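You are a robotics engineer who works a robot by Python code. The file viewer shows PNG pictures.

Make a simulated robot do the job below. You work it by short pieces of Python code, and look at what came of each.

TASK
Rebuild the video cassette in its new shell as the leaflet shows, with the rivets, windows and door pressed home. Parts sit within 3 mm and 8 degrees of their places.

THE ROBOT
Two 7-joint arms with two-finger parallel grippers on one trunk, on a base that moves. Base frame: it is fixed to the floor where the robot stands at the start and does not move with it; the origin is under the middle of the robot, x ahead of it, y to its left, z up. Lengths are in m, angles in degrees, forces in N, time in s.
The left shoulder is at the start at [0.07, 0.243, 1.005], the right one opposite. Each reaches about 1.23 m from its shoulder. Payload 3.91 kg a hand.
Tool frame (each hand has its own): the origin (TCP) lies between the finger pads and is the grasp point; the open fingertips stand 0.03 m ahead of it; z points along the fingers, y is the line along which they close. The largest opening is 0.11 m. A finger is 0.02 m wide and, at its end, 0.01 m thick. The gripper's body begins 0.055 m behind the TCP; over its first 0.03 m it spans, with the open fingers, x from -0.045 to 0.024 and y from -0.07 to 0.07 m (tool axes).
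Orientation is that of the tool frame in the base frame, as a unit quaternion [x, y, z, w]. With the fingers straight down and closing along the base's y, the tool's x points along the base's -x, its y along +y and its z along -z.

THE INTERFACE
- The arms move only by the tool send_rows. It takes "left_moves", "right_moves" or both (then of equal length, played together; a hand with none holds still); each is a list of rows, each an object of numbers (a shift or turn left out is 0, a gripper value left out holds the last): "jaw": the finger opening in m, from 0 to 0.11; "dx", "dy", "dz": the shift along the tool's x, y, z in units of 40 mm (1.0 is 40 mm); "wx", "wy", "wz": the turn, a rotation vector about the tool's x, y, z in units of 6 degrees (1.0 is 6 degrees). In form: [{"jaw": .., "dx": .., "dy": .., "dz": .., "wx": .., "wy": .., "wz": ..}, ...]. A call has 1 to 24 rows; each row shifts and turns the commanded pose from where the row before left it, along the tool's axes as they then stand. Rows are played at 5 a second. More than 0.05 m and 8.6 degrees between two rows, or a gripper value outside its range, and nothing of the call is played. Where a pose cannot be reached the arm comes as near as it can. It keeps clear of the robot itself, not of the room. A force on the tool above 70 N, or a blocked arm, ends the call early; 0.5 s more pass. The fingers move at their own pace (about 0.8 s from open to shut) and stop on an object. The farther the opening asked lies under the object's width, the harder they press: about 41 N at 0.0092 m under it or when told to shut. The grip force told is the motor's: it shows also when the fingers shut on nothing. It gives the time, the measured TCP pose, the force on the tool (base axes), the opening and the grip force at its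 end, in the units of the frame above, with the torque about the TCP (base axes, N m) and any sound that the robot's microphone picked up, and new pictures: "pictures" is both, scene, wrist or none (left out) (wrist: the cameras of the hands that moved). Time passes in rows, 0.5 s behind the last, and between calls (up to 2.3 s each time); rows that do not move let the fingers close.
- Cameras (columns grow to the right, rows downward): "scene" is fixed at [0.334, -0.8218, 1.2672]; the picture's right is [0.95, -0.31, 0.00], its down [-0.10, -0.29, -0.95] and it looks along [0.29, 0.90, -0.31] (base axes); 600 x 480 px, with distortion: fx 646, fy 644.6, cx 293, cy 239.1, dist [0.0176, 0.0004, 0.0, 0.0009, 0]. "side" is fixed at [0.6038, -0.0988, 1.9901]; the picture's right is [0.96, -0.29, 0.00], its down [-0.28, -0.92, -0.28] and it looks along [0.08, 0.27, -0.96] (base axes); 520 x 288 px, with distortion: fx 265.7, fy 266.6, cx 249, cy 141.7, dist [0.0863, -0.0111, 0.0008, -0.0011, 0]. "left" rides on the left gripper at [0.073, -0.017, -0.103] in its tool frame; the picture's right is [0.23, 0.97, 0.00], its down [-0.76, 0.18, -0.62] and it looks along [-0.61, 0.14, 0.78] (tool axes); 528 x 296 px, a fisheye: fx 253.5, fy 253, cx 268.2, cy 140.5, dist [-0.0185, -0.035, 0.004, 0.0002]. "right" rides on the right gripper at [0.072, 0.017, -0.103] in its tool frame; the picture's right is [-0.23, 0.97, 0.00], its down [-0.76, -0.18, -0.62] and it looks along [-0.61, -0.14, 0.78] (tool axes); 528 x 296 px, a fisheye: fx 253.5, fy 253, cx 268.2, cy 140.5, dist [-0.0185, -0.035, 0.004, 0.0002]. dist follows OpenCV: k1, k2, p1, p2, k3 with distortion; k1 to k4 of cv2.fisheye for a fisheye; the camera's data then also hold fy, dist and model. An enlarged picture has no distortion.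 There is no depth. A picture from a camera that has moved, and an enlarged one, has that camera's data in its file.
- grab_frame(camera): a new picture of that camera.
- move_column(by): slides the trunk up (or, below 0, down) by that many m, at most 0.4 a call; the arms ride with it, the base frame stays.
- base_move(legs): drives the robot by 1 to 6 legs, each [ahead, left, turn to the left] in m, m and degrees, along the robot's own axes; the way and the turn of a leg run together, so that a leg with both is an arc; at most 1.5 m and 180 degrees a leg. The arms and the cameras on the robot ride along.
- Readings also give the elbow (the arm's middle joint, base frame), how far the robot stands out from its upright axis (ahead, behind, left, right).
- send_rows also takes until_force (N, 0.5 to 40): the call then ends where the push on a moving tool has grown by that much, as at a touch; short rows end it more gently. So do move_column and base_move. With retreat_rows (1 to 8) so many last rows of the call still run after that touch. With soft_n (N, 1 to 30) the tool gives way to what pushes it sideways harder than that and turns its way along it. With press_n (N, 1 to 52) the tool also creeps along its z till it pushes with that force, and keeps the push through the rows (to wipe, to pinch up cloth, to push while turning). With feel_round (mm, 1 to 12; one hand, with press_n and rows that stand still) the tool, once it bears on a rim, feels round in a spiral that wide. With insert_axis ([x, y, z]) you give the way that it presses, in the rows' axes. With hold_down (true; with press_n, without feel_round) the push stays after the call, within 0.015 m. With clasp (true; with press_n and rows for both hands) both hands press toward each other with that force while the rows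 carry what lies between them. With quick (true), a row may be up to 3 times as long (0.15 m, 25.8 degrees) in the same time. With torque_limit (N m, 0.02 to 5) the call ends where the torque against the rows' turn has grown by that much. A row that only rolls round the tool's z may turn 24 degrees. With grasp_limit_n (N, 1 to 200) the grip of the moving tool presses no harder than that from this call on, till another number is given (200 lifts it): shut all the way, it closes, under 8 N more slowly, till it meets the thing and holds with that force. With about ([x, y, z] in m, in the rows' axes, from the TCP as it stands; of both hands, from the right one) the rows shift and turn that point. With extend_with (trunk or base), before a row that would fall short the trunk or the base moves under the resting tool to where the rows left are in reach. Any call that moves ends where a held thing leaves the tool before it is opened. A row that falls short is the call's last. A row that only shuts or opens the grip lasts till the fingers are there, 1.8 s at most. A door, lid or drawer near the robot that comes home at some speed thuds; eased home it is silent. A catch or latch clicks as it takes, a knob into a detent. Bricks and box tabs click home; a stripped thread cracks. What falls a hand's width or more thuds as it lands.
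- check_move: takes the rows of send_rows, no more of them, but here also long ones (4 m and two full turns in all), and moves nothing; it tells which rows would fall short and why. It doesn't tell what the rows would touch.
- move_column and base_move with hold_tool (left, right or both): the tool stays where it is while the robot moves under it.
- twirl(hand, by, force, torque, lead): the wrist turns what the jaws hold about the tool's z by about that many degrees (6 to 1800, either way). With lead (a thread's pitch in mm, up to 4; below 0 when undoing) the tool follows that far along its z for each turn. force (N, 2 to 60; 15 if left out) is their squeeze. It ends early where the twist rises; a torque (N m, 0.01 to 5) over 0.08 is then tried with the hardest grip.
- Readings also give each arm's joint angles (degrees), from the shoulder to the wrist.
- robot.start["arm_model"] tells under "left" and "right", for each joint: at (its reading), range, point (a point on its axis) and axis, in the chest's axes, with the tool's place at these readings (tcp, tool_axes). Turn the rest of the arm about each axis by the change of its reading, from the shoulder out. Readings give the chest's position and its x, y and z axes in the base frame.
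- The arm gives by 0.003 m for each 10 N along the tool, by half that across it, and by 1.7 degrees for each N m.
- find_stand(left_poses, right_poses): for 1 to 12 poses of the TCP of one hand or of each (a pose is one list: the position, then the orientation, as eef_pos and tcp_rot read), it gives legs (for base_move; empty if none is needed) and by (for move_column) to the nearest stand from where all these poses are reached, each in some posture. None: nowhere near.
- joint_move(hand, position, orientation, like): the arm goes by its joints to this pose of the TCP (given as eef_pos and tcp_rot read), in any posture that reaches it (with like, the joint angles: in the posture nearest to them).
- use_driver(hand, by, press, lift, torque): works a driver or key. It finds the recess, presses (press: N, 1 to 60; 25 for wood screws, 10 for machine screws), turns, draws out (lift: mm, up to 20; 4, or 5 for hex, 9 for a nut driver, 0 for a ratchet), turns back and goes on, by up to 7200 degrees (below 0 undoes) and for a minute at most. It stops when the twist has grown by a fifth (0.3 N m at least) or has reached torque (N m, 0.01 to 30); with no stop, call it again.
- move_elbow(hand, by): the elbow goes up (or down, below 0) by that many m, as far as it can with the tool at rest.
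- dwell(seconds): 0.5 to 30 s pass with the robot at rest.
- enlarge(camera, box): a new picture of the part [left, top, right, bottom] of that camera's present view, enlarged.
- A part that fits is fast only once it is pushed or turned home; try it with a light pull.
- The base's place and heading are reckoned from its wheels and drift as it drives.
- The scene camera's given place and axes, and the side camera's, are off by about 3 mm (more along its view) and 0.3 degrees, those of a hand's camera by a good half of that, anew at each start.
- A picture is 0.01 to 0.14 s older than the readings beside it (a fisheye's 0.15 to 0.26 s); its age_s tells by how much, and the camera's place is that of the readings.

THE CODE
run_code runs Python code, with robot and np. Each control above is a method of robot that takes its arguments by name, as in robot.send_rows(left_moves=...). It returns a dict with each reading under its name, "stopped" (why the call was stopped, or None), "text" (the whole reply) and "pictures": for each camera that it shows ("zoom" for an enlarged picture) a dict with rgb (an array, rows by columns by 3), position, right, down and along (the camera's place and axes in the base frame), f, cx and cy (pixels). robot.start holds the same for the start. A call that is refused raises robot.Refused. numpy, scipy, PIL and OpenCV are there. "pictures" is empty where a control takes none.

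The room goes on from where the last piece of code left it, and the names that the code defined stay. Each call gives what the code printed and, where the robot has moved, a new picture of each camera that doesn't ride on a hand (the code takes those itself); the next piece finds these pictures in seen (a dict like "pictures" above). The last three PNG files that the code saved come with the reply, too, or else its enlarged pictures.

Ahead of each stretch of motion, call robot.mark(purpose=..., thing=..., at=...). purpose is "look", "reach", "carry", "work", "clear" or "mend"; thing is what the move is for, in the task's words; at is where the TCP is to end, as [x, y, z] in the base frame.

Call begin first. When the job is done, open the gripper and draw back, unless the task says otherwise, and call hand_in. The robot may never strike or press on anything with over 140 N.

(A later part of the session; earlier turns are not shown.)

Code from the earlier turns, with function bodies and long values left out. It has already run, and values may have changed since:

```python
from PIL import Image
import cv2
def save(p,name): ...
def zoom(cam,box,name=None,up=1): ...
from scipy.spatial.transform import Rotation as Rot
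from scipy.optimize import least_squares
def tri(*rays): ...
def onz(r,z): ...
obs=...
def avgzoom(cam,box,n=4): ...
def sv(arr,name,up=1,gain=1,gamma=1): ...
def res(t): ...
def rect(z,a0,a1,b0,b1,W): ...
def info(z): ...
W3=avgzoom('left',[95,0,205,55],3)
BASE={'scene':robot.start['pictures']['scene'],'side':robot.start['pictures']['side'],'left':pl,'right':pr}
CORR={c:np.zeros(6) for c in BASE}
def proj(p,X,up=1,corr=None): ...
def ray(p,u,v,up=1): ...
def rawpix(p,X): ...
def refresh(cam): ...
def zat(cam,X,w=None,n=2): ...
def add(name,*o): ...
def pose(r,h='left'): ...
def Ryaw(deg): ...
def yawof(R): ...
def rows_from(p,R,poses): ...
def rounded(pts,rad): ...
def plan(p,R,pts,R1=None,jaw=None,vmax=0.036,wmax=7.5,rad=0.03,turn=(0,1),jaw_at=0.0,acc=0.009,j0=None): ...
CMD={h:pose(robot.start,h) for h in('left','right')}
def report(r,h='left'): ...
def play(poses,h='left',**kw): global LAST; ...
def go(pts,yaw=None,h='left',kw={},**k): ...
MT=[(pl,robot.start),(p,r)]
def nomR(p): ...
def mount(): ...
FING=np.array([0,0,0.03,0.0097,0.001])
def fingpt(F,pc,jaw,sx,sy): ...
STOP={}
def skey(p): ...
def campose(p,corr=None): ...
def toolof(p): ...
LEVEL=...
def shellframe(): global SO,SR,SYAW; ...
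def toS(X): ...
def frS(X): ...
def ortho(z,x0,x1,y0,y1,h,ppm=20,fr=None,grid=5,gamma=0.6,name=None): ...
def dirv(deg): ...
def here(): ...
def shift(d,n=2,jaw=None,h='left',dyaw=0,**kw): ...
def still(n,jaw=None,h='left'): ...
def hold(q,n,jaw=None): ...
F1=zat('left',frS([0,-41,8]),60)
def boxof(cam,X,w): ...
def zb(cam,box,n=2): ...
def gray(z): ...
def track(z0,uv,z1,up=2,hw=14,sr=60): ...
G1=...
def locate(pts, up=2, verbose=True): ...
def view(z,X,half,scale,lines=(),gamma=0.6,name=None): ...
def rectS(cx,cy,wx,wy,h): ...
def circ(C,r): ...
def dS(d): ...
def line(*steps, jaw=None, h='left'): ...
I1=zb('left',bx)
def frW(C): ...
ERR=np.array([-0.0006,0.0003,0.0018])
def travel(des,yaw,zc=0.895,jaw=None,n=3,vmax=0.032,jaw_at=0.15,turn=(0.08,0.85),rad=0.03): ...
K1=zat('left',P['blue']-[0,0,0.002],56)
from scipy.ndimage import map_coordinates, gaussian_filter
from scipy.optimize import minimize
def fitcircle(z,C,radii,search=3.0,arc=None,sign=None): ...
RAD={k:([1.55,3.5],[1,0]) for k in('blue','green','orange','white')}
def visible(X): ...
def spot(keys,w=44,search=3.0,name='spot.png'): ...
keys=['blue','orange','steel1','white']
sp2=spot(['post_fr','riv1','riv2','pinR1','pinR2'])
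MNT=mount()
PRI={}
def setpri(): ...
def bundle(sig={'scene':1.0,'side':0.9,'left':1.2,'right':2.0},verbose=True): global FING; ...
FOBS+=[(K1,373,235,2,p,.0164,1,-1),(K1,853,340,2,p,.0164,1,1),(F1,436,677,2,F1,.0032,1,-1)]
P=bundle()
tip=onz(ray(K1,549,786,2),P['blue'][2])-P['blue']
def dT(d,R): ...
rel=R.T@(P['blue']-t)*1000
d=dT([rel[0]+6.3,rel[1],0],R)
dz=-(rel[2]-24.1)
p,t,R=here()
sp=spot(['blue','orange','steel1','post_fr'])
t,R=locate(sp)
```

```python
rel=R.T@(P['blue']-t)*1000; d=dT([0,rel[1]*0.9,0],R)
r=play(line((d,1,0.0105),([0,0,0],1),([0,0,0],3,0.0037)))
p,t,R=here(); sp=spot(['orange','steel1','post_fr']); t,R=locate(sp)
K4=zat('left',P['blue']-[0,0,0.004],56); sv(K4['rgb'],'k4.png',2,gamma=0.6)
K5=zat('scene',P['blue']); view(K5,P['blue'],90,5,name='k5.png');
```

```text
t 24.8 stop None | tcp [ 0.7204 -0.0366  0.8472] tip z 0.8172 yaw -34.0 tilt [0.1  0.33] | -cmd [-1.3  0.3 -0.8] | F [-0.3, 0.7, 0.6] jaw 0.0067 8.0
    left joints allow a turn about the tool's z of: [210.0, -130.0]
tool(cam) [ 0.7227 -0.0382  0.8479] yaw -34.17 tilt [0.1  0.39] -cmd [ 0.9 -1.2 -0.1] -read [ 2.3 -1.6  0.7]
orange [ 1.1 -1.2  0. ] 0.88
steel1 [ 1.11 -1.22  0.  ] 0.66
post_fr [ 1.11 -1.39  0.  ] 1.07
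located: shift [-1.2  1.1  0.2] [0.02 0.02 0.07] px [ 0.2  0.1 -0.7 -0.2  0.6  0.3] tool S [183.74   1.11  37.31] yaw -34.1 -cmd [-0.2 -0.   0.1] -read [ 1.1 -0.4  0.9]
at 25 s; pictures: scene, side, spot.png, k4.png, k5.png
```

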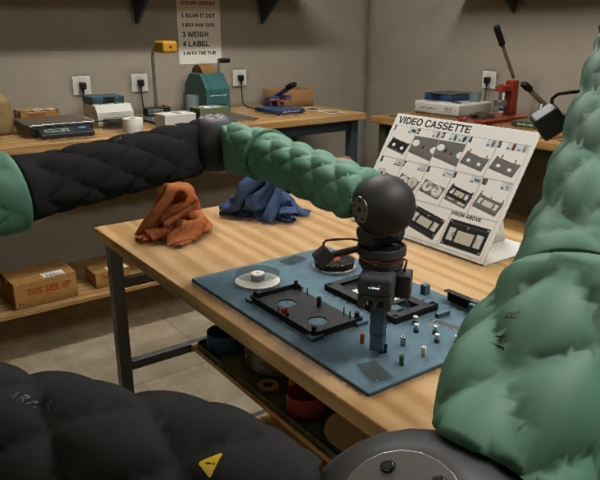

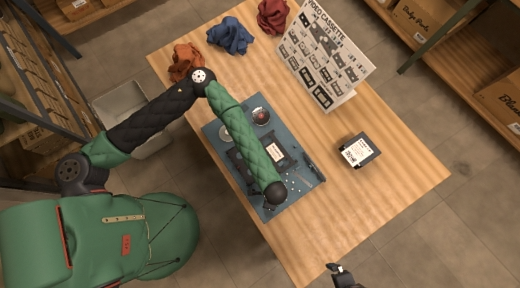

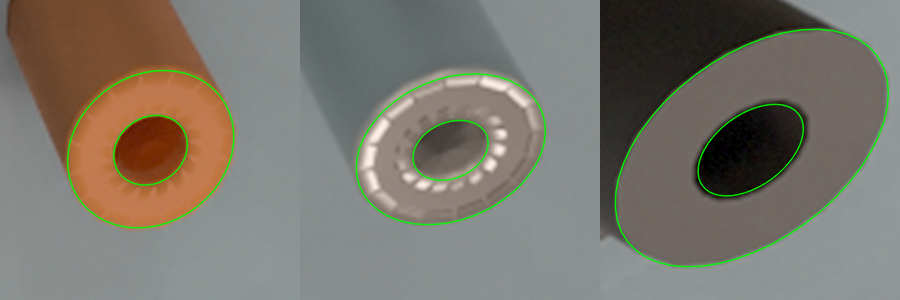

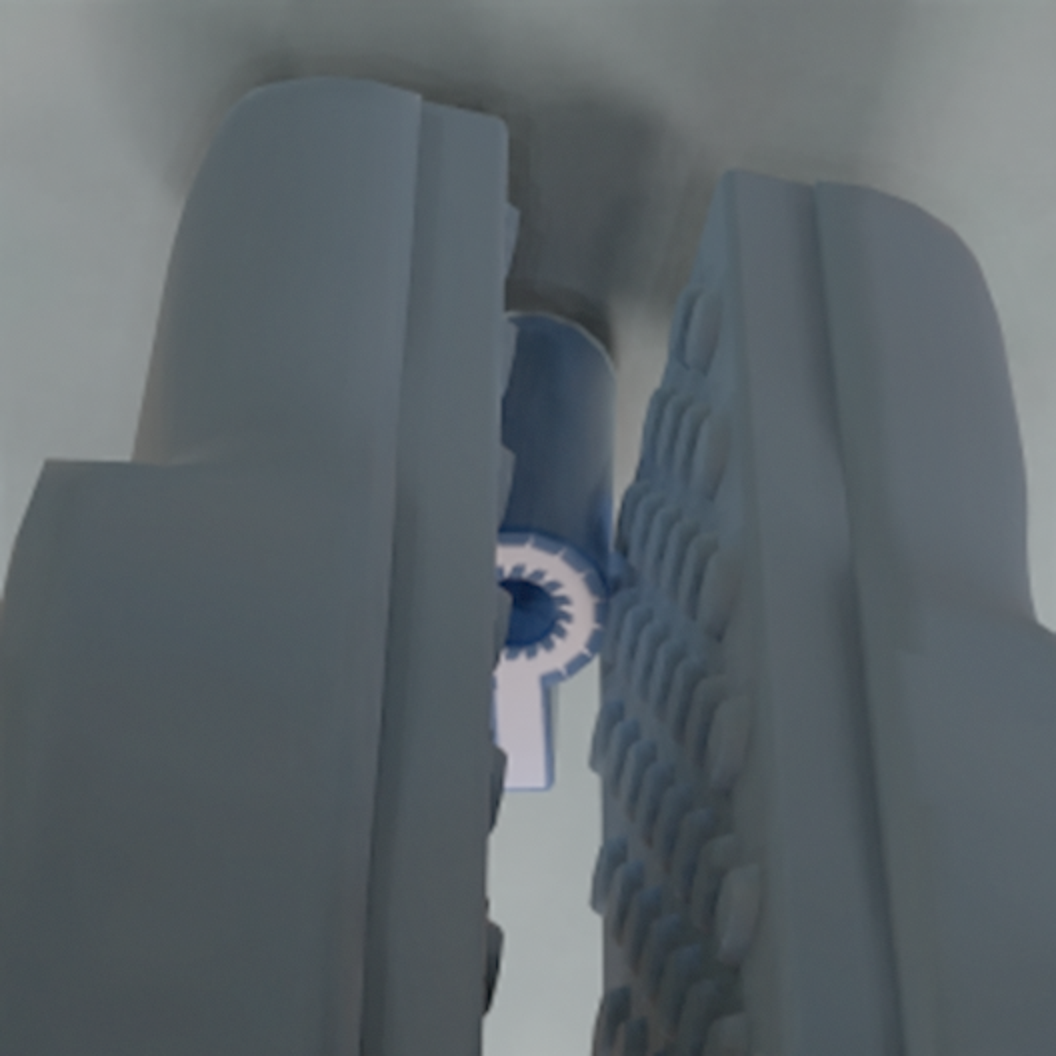

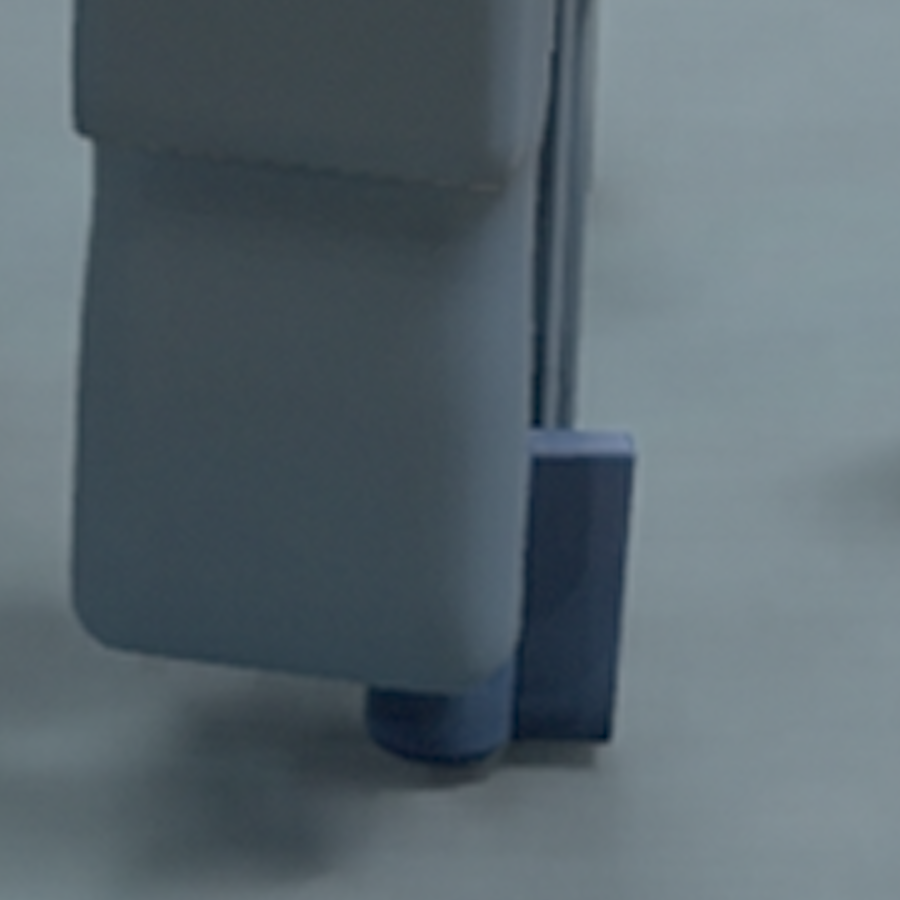

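```python
def vpx(z,X,half,scale,x,y):
    u,v=proj(z,X)[0]; return (u-half+x/scale,v-half+y/scale)
HP=15.7
def partlines(T,Rp,r_=3.5,fin=True,H=HP,col=(255,255,0)):
    W=lambda L: T+np.array(L,float)@Rp.T/1000
    cc=lambda r,h:[[r*np.cos(a),r*np.sin(a),h] for a in np.linspace(0,2*np.pi,49)]
    L=[W(cc(r_,-0.3)),W(cc(1.55,0)),W(cc(r_,-H+0.3))]
    if fin: L+=[W([[3.3,-1.1,0],[8.2,-1.1,0],[8.2,1.1,0],[3.3,1.1,0]]),W([[8.2,-1.1,0],[8.2,-1.1,-H],[3.3,-1.1,-H]]),W([[8.2,1.1,0],[8.2,1.1,-H]])]
    return [(l,col) for l in L]
def sil(z,C,Rp,r_,uv):
    # distance (px) of a picture point from a circle's outline
    q=proj(z,C+r_/1000*np.array([[np.cos(a),np.sin(a),0] for a in np.linspace(0,2*np.pi,361)])@Rp.T); c=proj(z,C)[0]
    d=np.array(uv)-c; ang=np.arctan2(*(q-c).T[::-1]); a0=np.arctan2(d[1],d[0]); return np.linalg.norm(d)-np.interp(a0,ang,np.linalg.norm(q-c,axis=1),period=2*np.pi)
w2=lambda x,y:((x+.5)/2-.5,(y+.5)/2-.5); s5=lambda x,y:vpx(K5,P['blue'],90,5,x,y)
def mk(x): return P['blue']+x[:3]/1000,Rot.from_rotvec(np.radians([x[3],x[4],0])).as_matrix()@Rot.from_euler('z',x[5],degrees=True).as_matrix()
def f(x):
    T,Rp=mk(x); W=lambda l:T+Rp@np.array(l)/1000
    r=[proj(K4,T)[0]-w2(517,613),proj(K4,W([8.2,1.1,0]))[0]-w2(554,789),proj(K4,W([4,1.1,0]))[0][:1]-w2(552,700)[0],proj(K5,W([8.2,-1.1,0]))[0]-s5(636,457),proj(K5,W([8.2,-1.1,-HP]))[0]-s5(610,744)]
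    r+=[[sil(K4,W([0,0,-HP+.3]),Rp,3.5,w2(*a)) for a in((530,314),(580,329),(610,366))],[sil(K5,W([0,0,-HP+.3]),Rp,3.5,s5(*a)) for a in((440,763),(385,745))]]
    return np.concatenate(r)
s=least_squares(f,[0,0,0,0,0,-15]); print(s.x,s.fun.round(1)); T,Rp=mk(s.x)
print('top in tool',R.T@(T-t)*1000,'foot',R.T@(T-Rp[:,2]*HP/1000-t)*1000,'fin rel',s.x[5]-yawof(R))
L=partlines(T,Rp); Image.fromarray(np.hstack([view(K4,T-[0,0,.006],170,2.5,L),view(K5,T-[0,0,.006],68,6.25,L)])).save('v.png')
```

```text
[  0.2188  -0.8516   0.9249   2.2524   1.7906 -19.0375] [ 0.2  0.1  0.3 -0.8 -0.6  0.   0.3 -0.4  0.6  0.4  0.5 -0.3  0.8  0.3]
top in tool [-6.3513 -0.0138 23.1315] foot [-5.6422  0.1177 38.8149] fin rel 15.062423710184717
at 25 s; pictures: v.png
```

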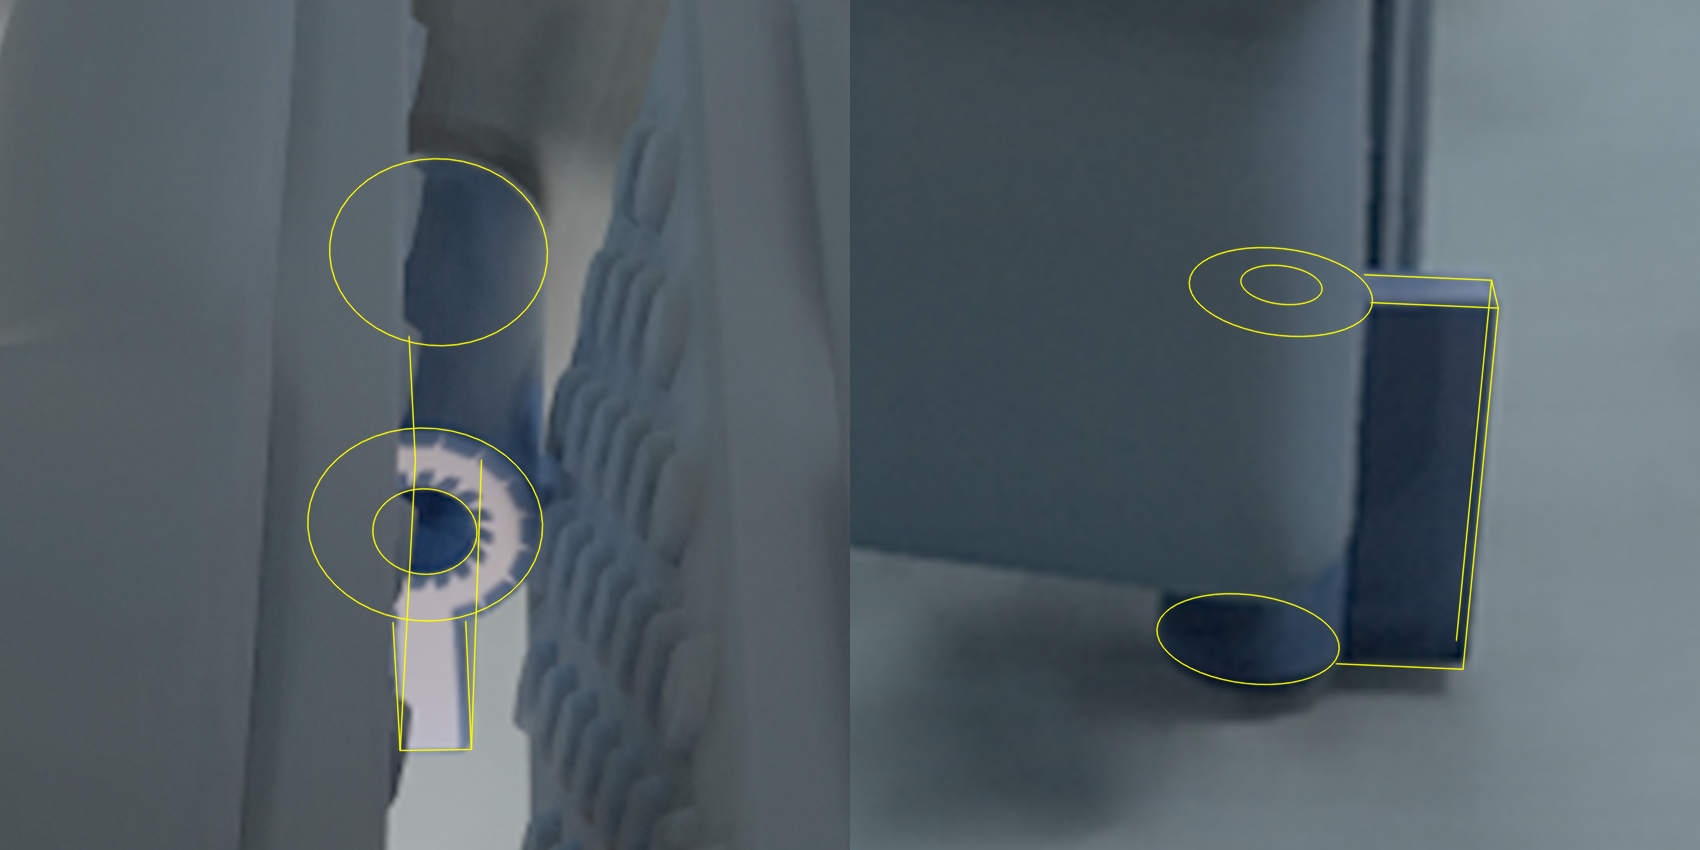

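```python
HELD=dict(foot=R.T@(T-Rp[:,2]*HP/1000-t),R=R.T@Rp)
Rz=lambda a:Rot.from_euler('z',a,degrees=True).as_matrix()
def toolfor(foot,yaw):
    Rt=Rz(yaw)@HELD['R'].T; return np.array(foot)-Rt@HELD['foot'],Rt
RERR=CMD['left'][1].T@R
def travel(des,Rt,zc=0.895,jaw=None,n=3,vmax=0.032,jaw_at=0.15,turn=(0.08,0.85),rad=0.03,acc=0.006):
    if np.isscalar(Rt): Rt=Ryaw(Rt)
    c0=CMD['left'][0]; e=np.array(des)-ERR
    ps=plan(*CMD['left'],[[c0[0],c0[1],max(zc,c0[2]+1e-4)],[e[0],e[1],max(zc,e[2]+1e-4)],e],Rt,jaw=jaw,jaw_at=jaw_at,vmax=vmax,acc=acc,rad=rad,turn=turn)
    return play(ps+hold(ps[-1],n))
ERR=np.array([-0.0008,0.0002,0.0022])
des,Rt=toolfor(P['pinB']+[0,0,0.003],SYAW-30)
robot.mark(purpose='carry',thing='blue pawl',at=list(des-[0,0,0.016]))
r=travel(des,Rt)
p,t,R=here(); sv(p['rgb'],'w.png',2)
M1=zat('left',P['pinB']+[0,0,0.003],60); sv(M1['rgb'],'m1.png',2,gamma=0.6)
M2=zat('scene',P['pinB']); view(M2,P['pinB'],90,5,name='m2.png');
```

```text
t 28.1 stop None | tcp [0.6144 0.1396 0.865 ] tip z 0.8350 yaw -27.7 tilt [ 1.92 -1.3 ] | -cmd [-0.1 -1.7  1. ] | F [-0.3, -1.3, -1.0] jaw 0.0067 8.0
    left joints allow a turn about the tool's z of: [220.0, -120.0]
tool(cam) [0.6155 0.1393 0.865 ] yaw -27.68 tilt [ 1.98 -1.47] -cmd [ 1.  -2.   1.1] -read [ 1.1 -0.3  0. ]
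at 28 s; pictures: scene, side, w.png, m1.png, m2.png
```

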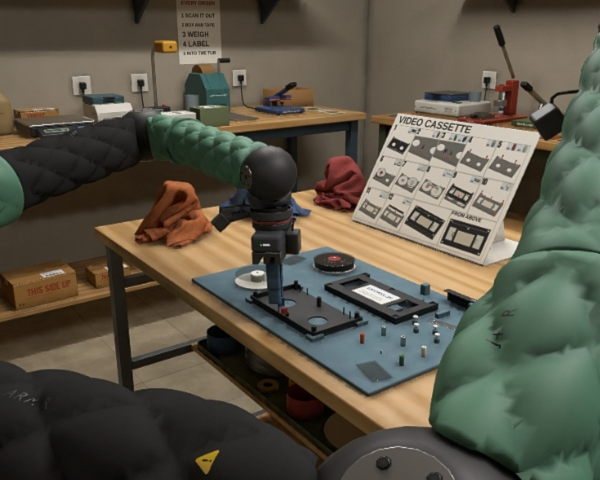

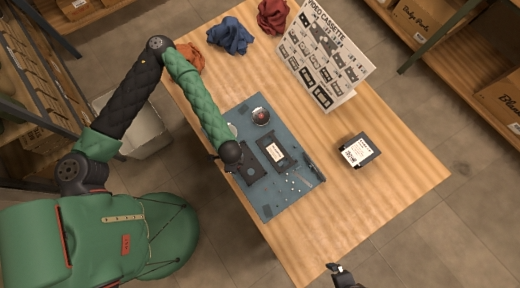

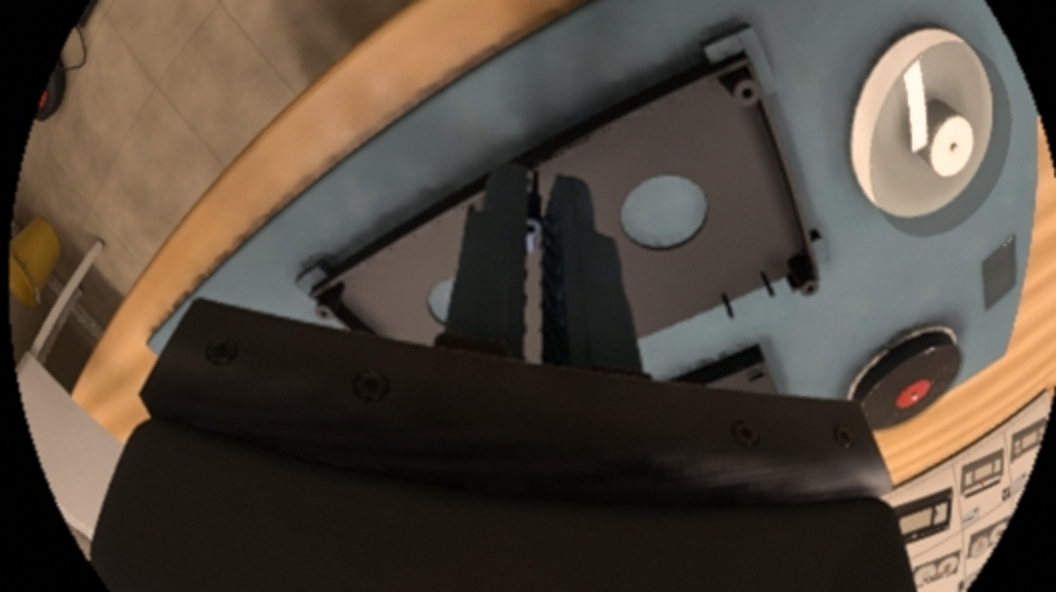

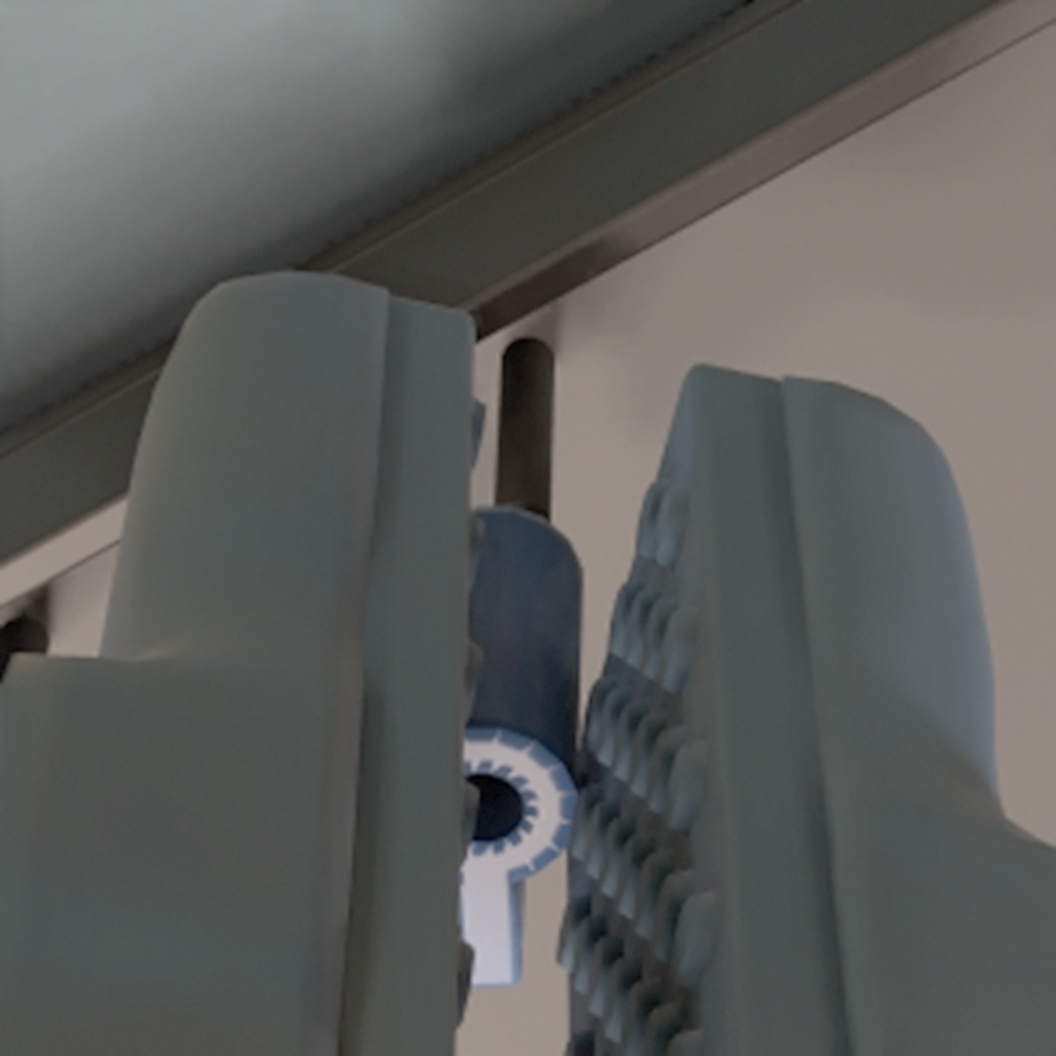

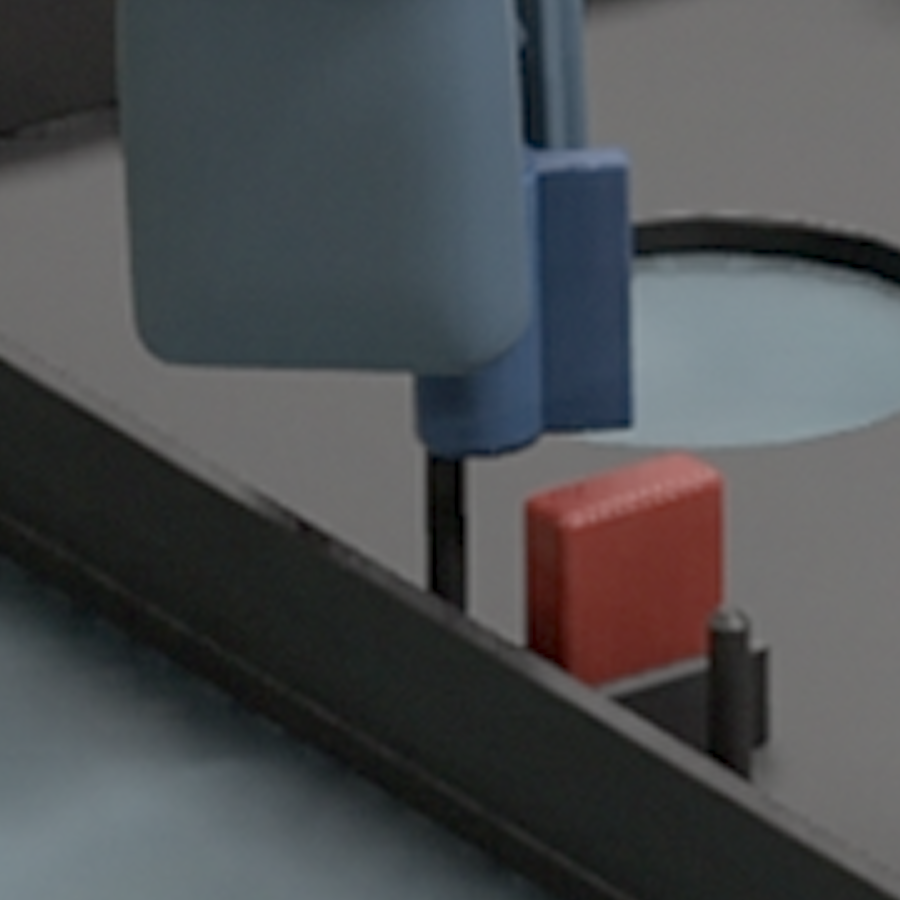

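```python
sp=spot(['post_nl','post_fl','post_nr']); t,R=locate(sp)
def heldnow(t,R):
    foot=t+R@HELD['foot']; Rp=R@HELD['R']; return foot,Rp
foot,Rp=heldnow(t,R); print('foot - pin',(SR.T@(foot-P['pinB'])*1000).round(2),'axis',np.degrees(Rp[:2,2]),'fin',np.degrees(np.arctan2(Rp[1,0],Rp[0,0]))-SYAW)
def pinlines(k): return [(circ(P[k]-[0,0,0.0008],1.1),(0,255,0)),(circ(P[k]-[0,0,0.0139],1.1),(0,255,0))]
L=partlines(foot+Rp[:,2]*HP/1000,Rp)+pinlines('pinB'); Image.fromarray(np.hstack([view(M1,P['pinB']+[0,0,.003],200,2.125,L),view(M2,P['pinB']+[0,0,.003],68,6.25,L)])).save('v.png')
```

```text
post_nl [ 0.8  -0.86  0.  ] 0.95
post_fl [ 0.84 -0.66  0.  ] 1.08
post_nr [ 0.9  -0.94  0.  ] 1.03
located: shift [-0.7  0.7  0. ] [ 0.05  0.06 -0.01] px [ 0.8 -0.5 -1.2  0.1  0.3  0.6] tool S [-17.11 -47.79  54.18] yaw -27.7 -cmd [ 0.3 -1.2  1. ] -read [ 0.4  0.5 -0.1]
foot - pin [1.48 0.55 1.76] axis [ 0.1444 -0.2098] fin -30.03235030366075
at 28 s; pictures: spot.png, v.png
```

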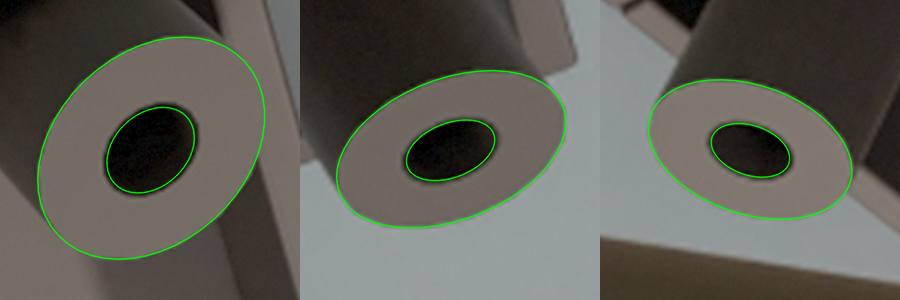

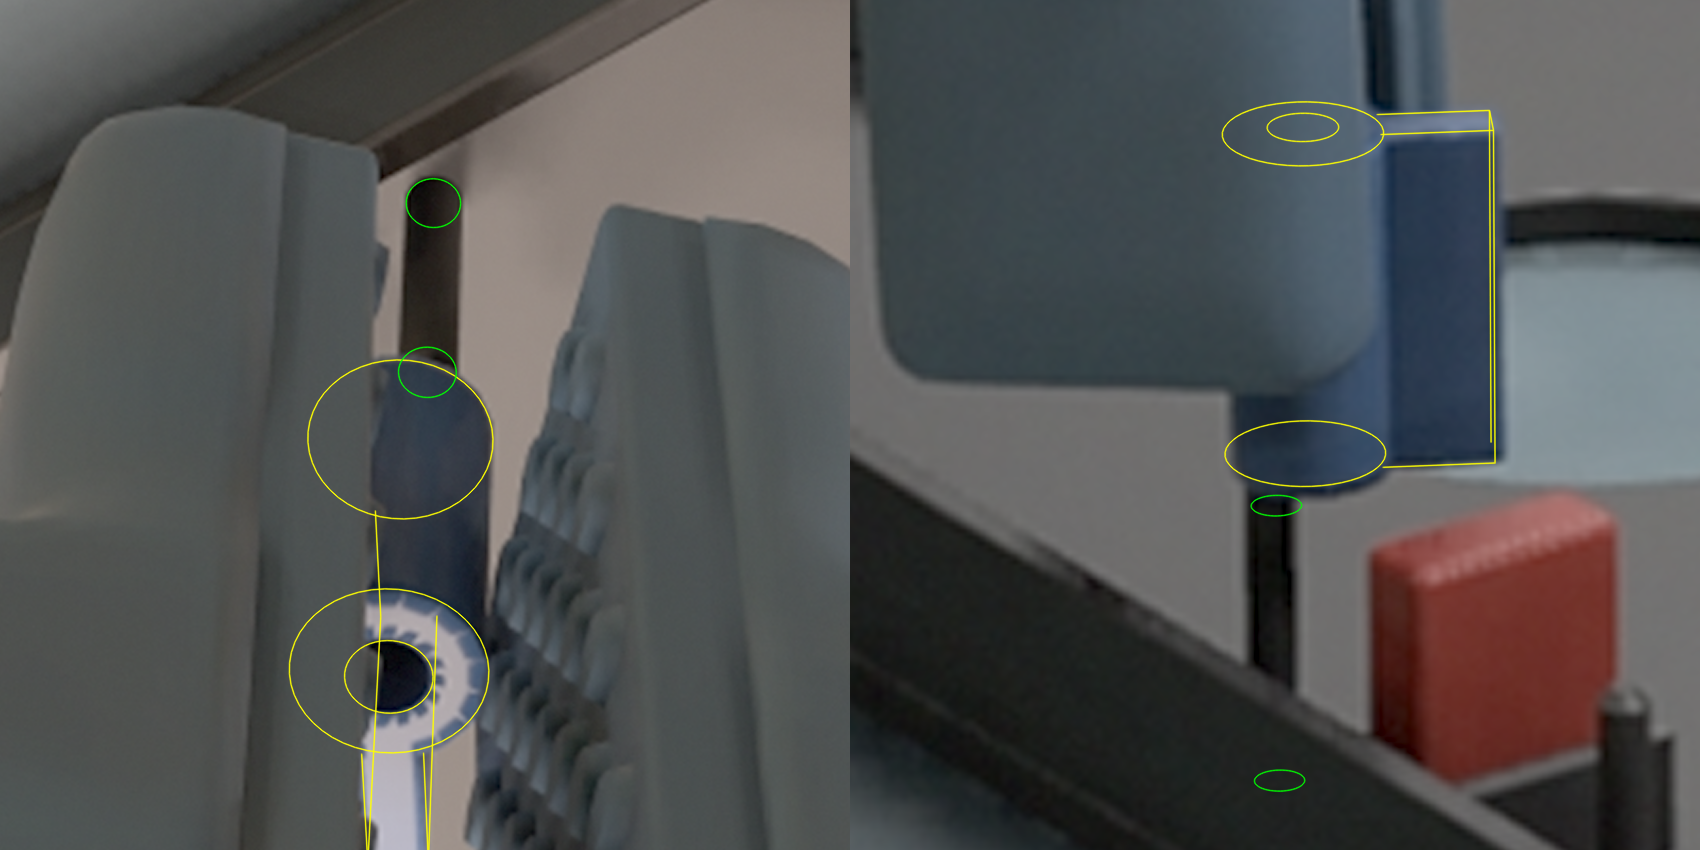

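```python
r=play(line(([-1.6,-0.9,-0.8],2),([0,0,0],2)))
def check(pin,keys,r_=3.5,fin=True,H=None,extra=[]):
    global p,t,R,M1,M2
    p,t,R=here(); sp=spot(keys); t,R=locate(sp); foot,Rp=heldnow(t,R); H=H or HP
    off=SR.T@(foot-P[pin])*1000
    print('foot - pin',off.round(2),'axis',np.degrees(Rp[:2,2]).round(1),'fin',round(np.degrees(np.arctan2(Rp[1,0],Rp[0,0]))-SYAW,1))
    M1=zat('left',P[pin]+[0,0,0.002],56); M2=zat('scene',P[pin])
    L=partlines(foot+Rp[:,2]*H/1000,Rp,r_,fin,H)+pinlines(pin)+extra; Image.fromarray(np.hstack([view(M1,P[pin]+[0,0,.002],200,2.125,L),view(M2,P[pin]+[0,0,.002],68,6.25,L)])).save('v.png')
    return off
off=check('pinB',['post_nl','post_fl','post_nr'])
```

```text
t 29.0 stop None | tcp [0.612  0.1422 0.8638] tip z 0.8338 yaw -27.7 tilt [ 1.92 -1.3 ] | -cmd [-1.2 -0.3  0.6] | F [-0.8, -0.1, 0.1] jaw 0.0067 8.7
    left joints allow a turn about the tool's z of: [220.0, -120.0]
tool(cam) [0.6135 0.1423 0.8637] yaw -27.78 tilt [ 1.92 -1.37] -cmd [ 0.3 -0.2  0.5] -read [ 1.5  0.1 -0.1]
post_nl [ 0.51 -0.27  0.  ] 0.97
post_fl [ 0.05 -0.38  0.  ] 1.07
post_nr [-0.26  0.81  0.  ] 1.03
located: shift [-0.8  0.   0.8] [-0.05 -0.    0.07] px [ 0.7 -0.7 -1.1  0.2  0.2  1. ] tool S [-19.92 -49.    53.74] yaw -27.71 -cmd [-0.4 -0.1  1.3] -read [0.8 0.2 0.7]
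foot - pin [-1.32 -0.66  1.32] axis [ 0.1 -0.2] fin -30.0
at 29 s; pictures: scene, side, spot.png, v.png
```

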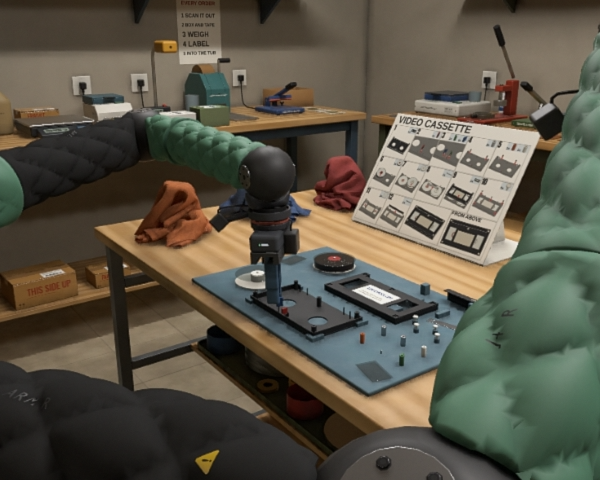

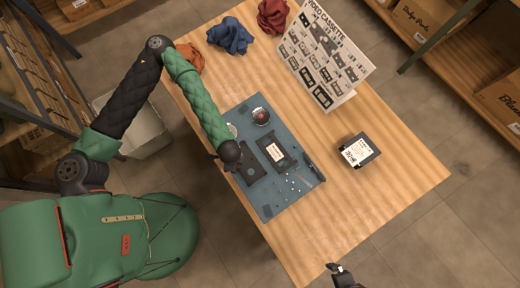

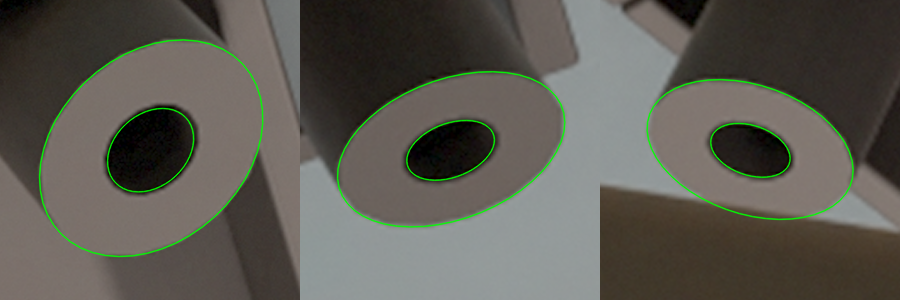

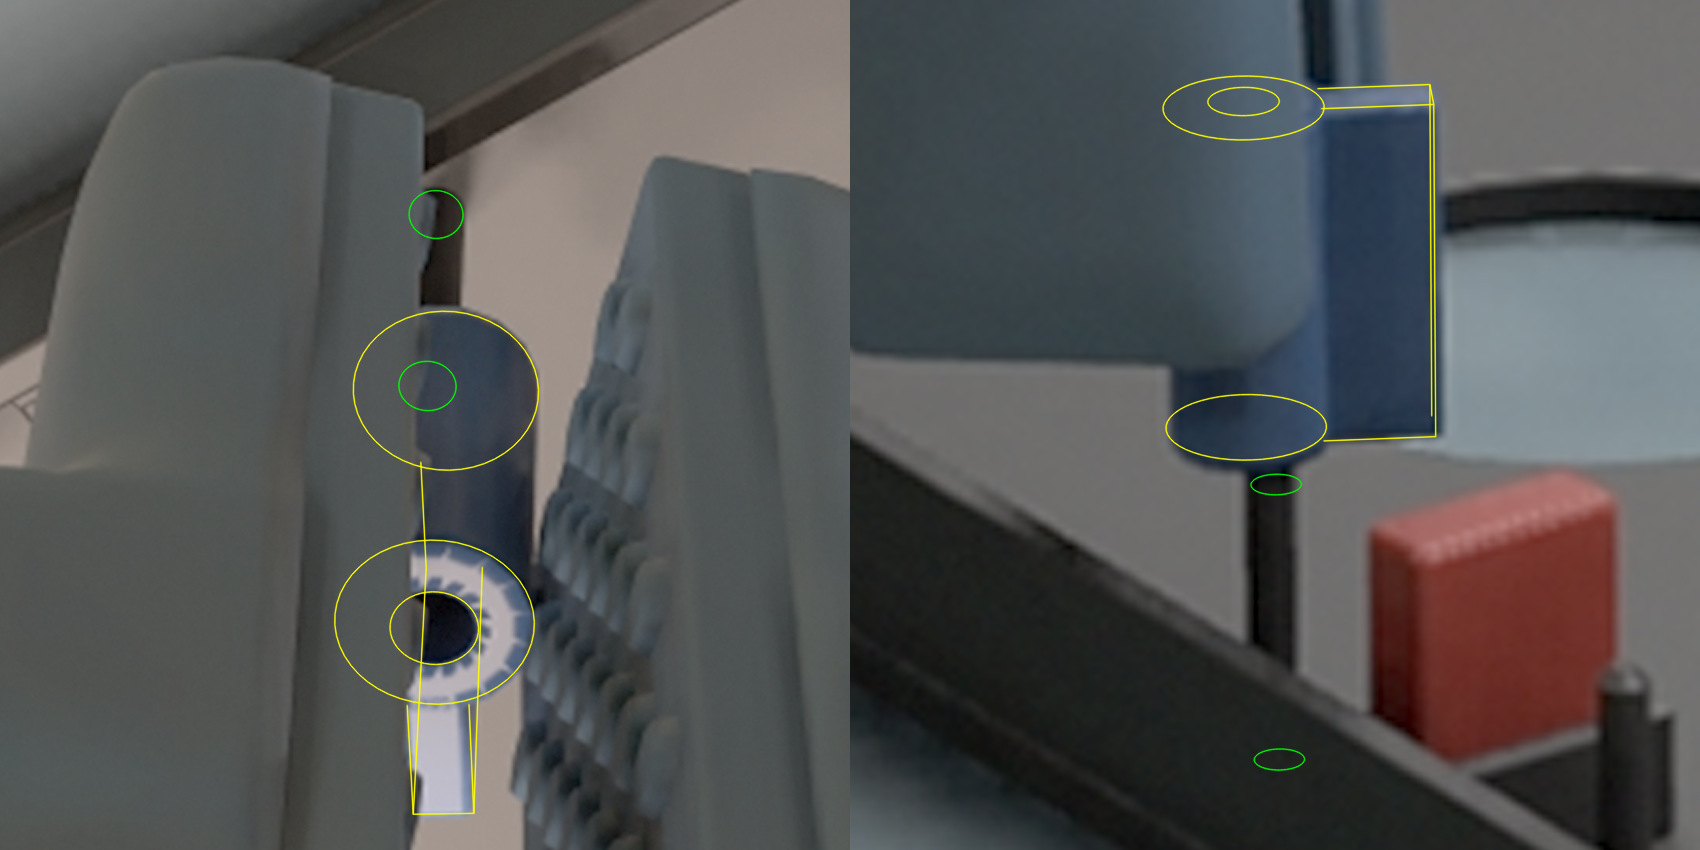

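```python
r=play(line(([1.05,0.3,0],1),([0,0,-0.3],1),([0,0,-2.1],3),([0,0,-3],2)),until_force=3)
off=check('pinB',['post_nl','post_fl','post_nr'])
```

```text
t 30.9 stop None | tcp [0.6113 0.1408 0.8577] tip z 0.8277 yaw -27.7 tilt [ 1.92 -1.3 ] | -cmd [-2.5 -0.8 -0.1] | F [0.6, 0.0, 0.6] jaw 0.0067 8.1
    left joints allow a turn about the tool's z of: [220.0, -120.0]
tool(cam) [0.6134 0.1405 0.8587] yaw -27.68 tilt [ 1.82 -1.41] -cmd [-0.4 -1.1  0.9] -read [ 2.1 -0.3  1. ]
post_nl [ 0.13 -0.97  0.  ] 0.94
post_fl [-0.03 -0.74  0.  ] 1.08
post_nr [ 0.29 -0.79  0.  ] 0.29
located: shift [-0.3  0.9  0. ] [ 0.04 -0.03 -0.07] px [ 1.1 -0.2 -1.4  0.3  0.2  0.5] tool S [-18.82 -49.02  47.96] yaw -27.75 -cmd [-0.7 -0.3  1. ] -read [1.8 0.5 1. ]
foot - pin [-0.26 -0.72 -4.47] axis [ 0.2 -0.3] fin -30.1
at 31 s; pictures: scene, side, spot.png, v.png
```

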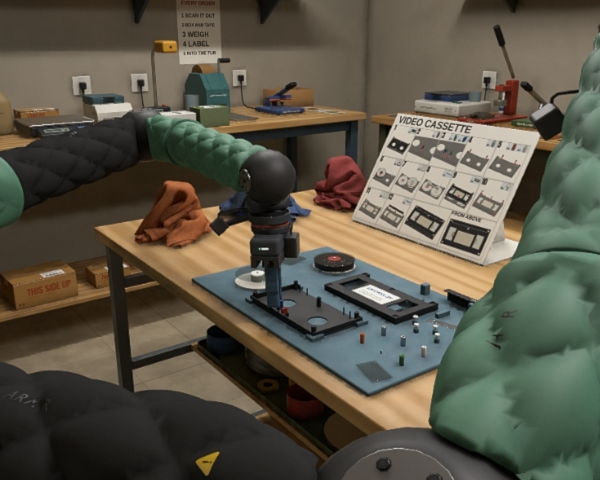

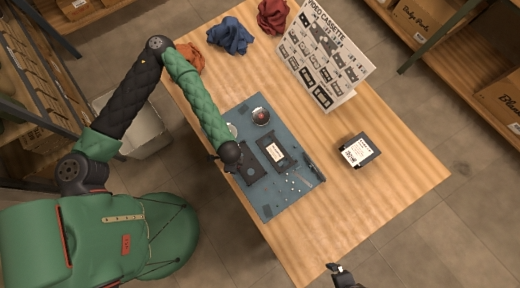

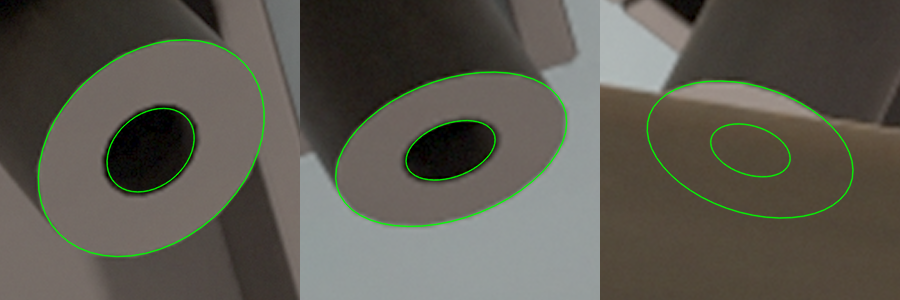

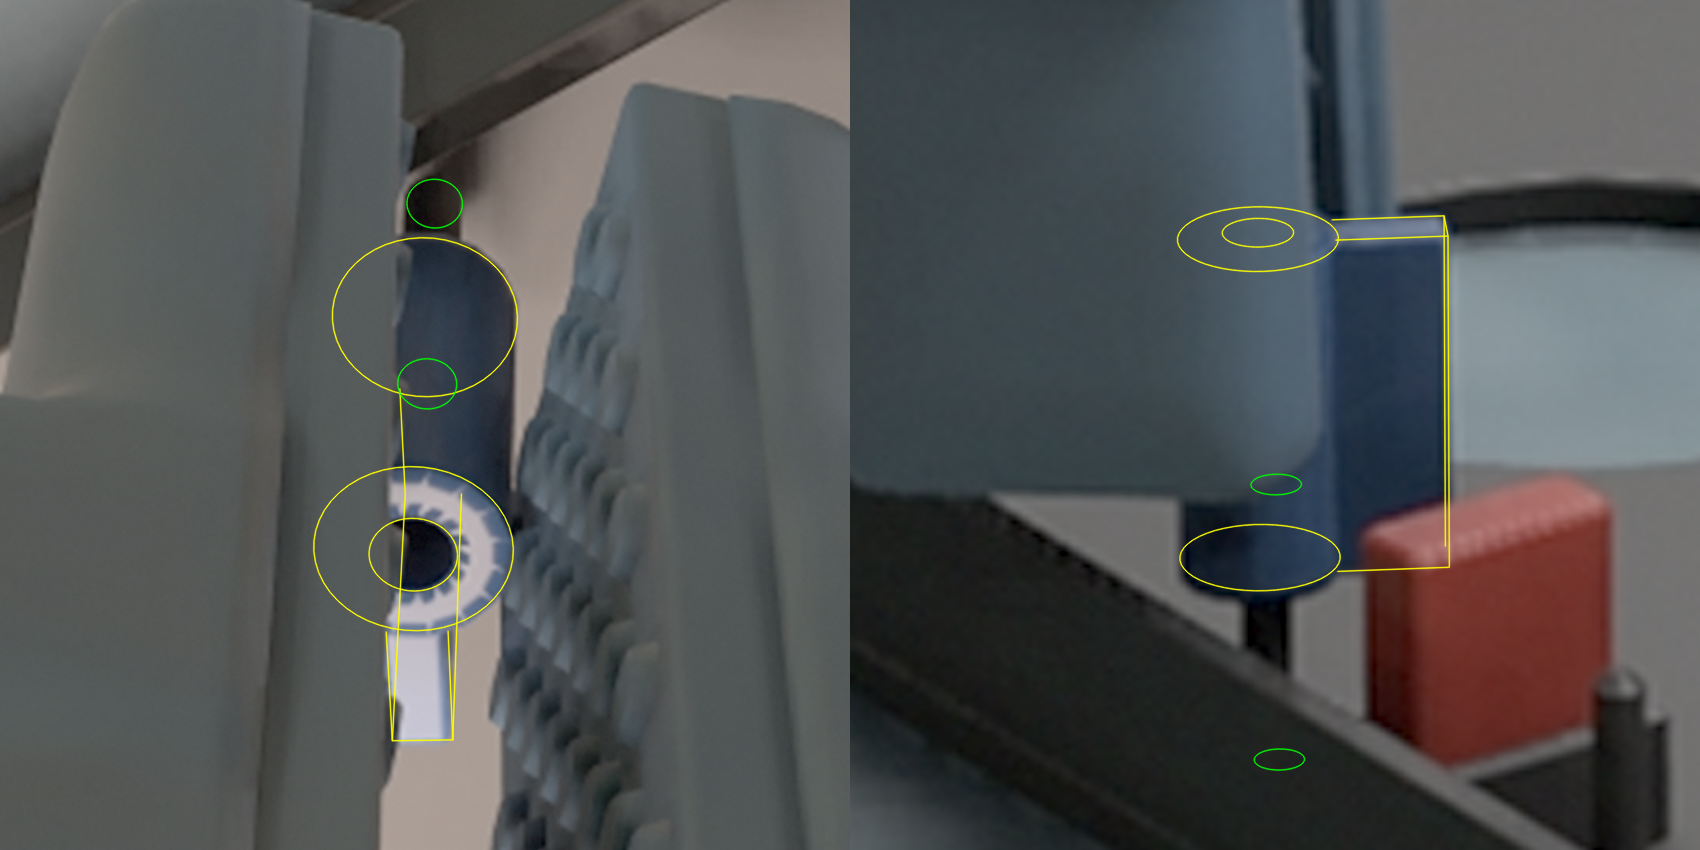

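```python
r=play(line(([0.1,0.35,-2],1),([0,0,-5.8],4)),until_force=3.5)
off=check('pinB',['post_nl','post_fl'])
```

```text
t 32.2 stop None | tcp [0.6143 0.1402 0.8504] tip z 0.8204 yaw -27.7 tilt [ 1.92 -1.3 ] | -cmd [ 0.2 -1.4  0.4] | F [-0.8, -0.4, 0.1] jaw 0.0067 8.7
    left joints allow a turn about the tool's z of: [220.0, -120.0]
tool(cam) [0.6136 0.1417 0.8509] yaw -27.76 tilt [ 1.95 -1.5 ] -cmd [-0.6  0.1  0.9] -read [-0.7  1.5  0.5]
post_nl [-0.81 -0.53  0.  ] 0.96
post_fl [-2.05 -0.87  0.  ] 1.07
located: shift [ 0.1 -0.3  1.1] [ 0.15 -0.04 -0.  ] px [ 0.3 -0.7 -0.2  1.1] tool S [-18.99 -48.26  41.25] yaw -27.76 -cmd [-0.4  0.1  2.1] -read [-0.5  1.5  1.6]
foot - pin [ -0.42   0.13 -11.17] axis [ 0.1 -0.3] fin -30.1
at 32 s; pictures: scene, side, spot.png, v.png
```

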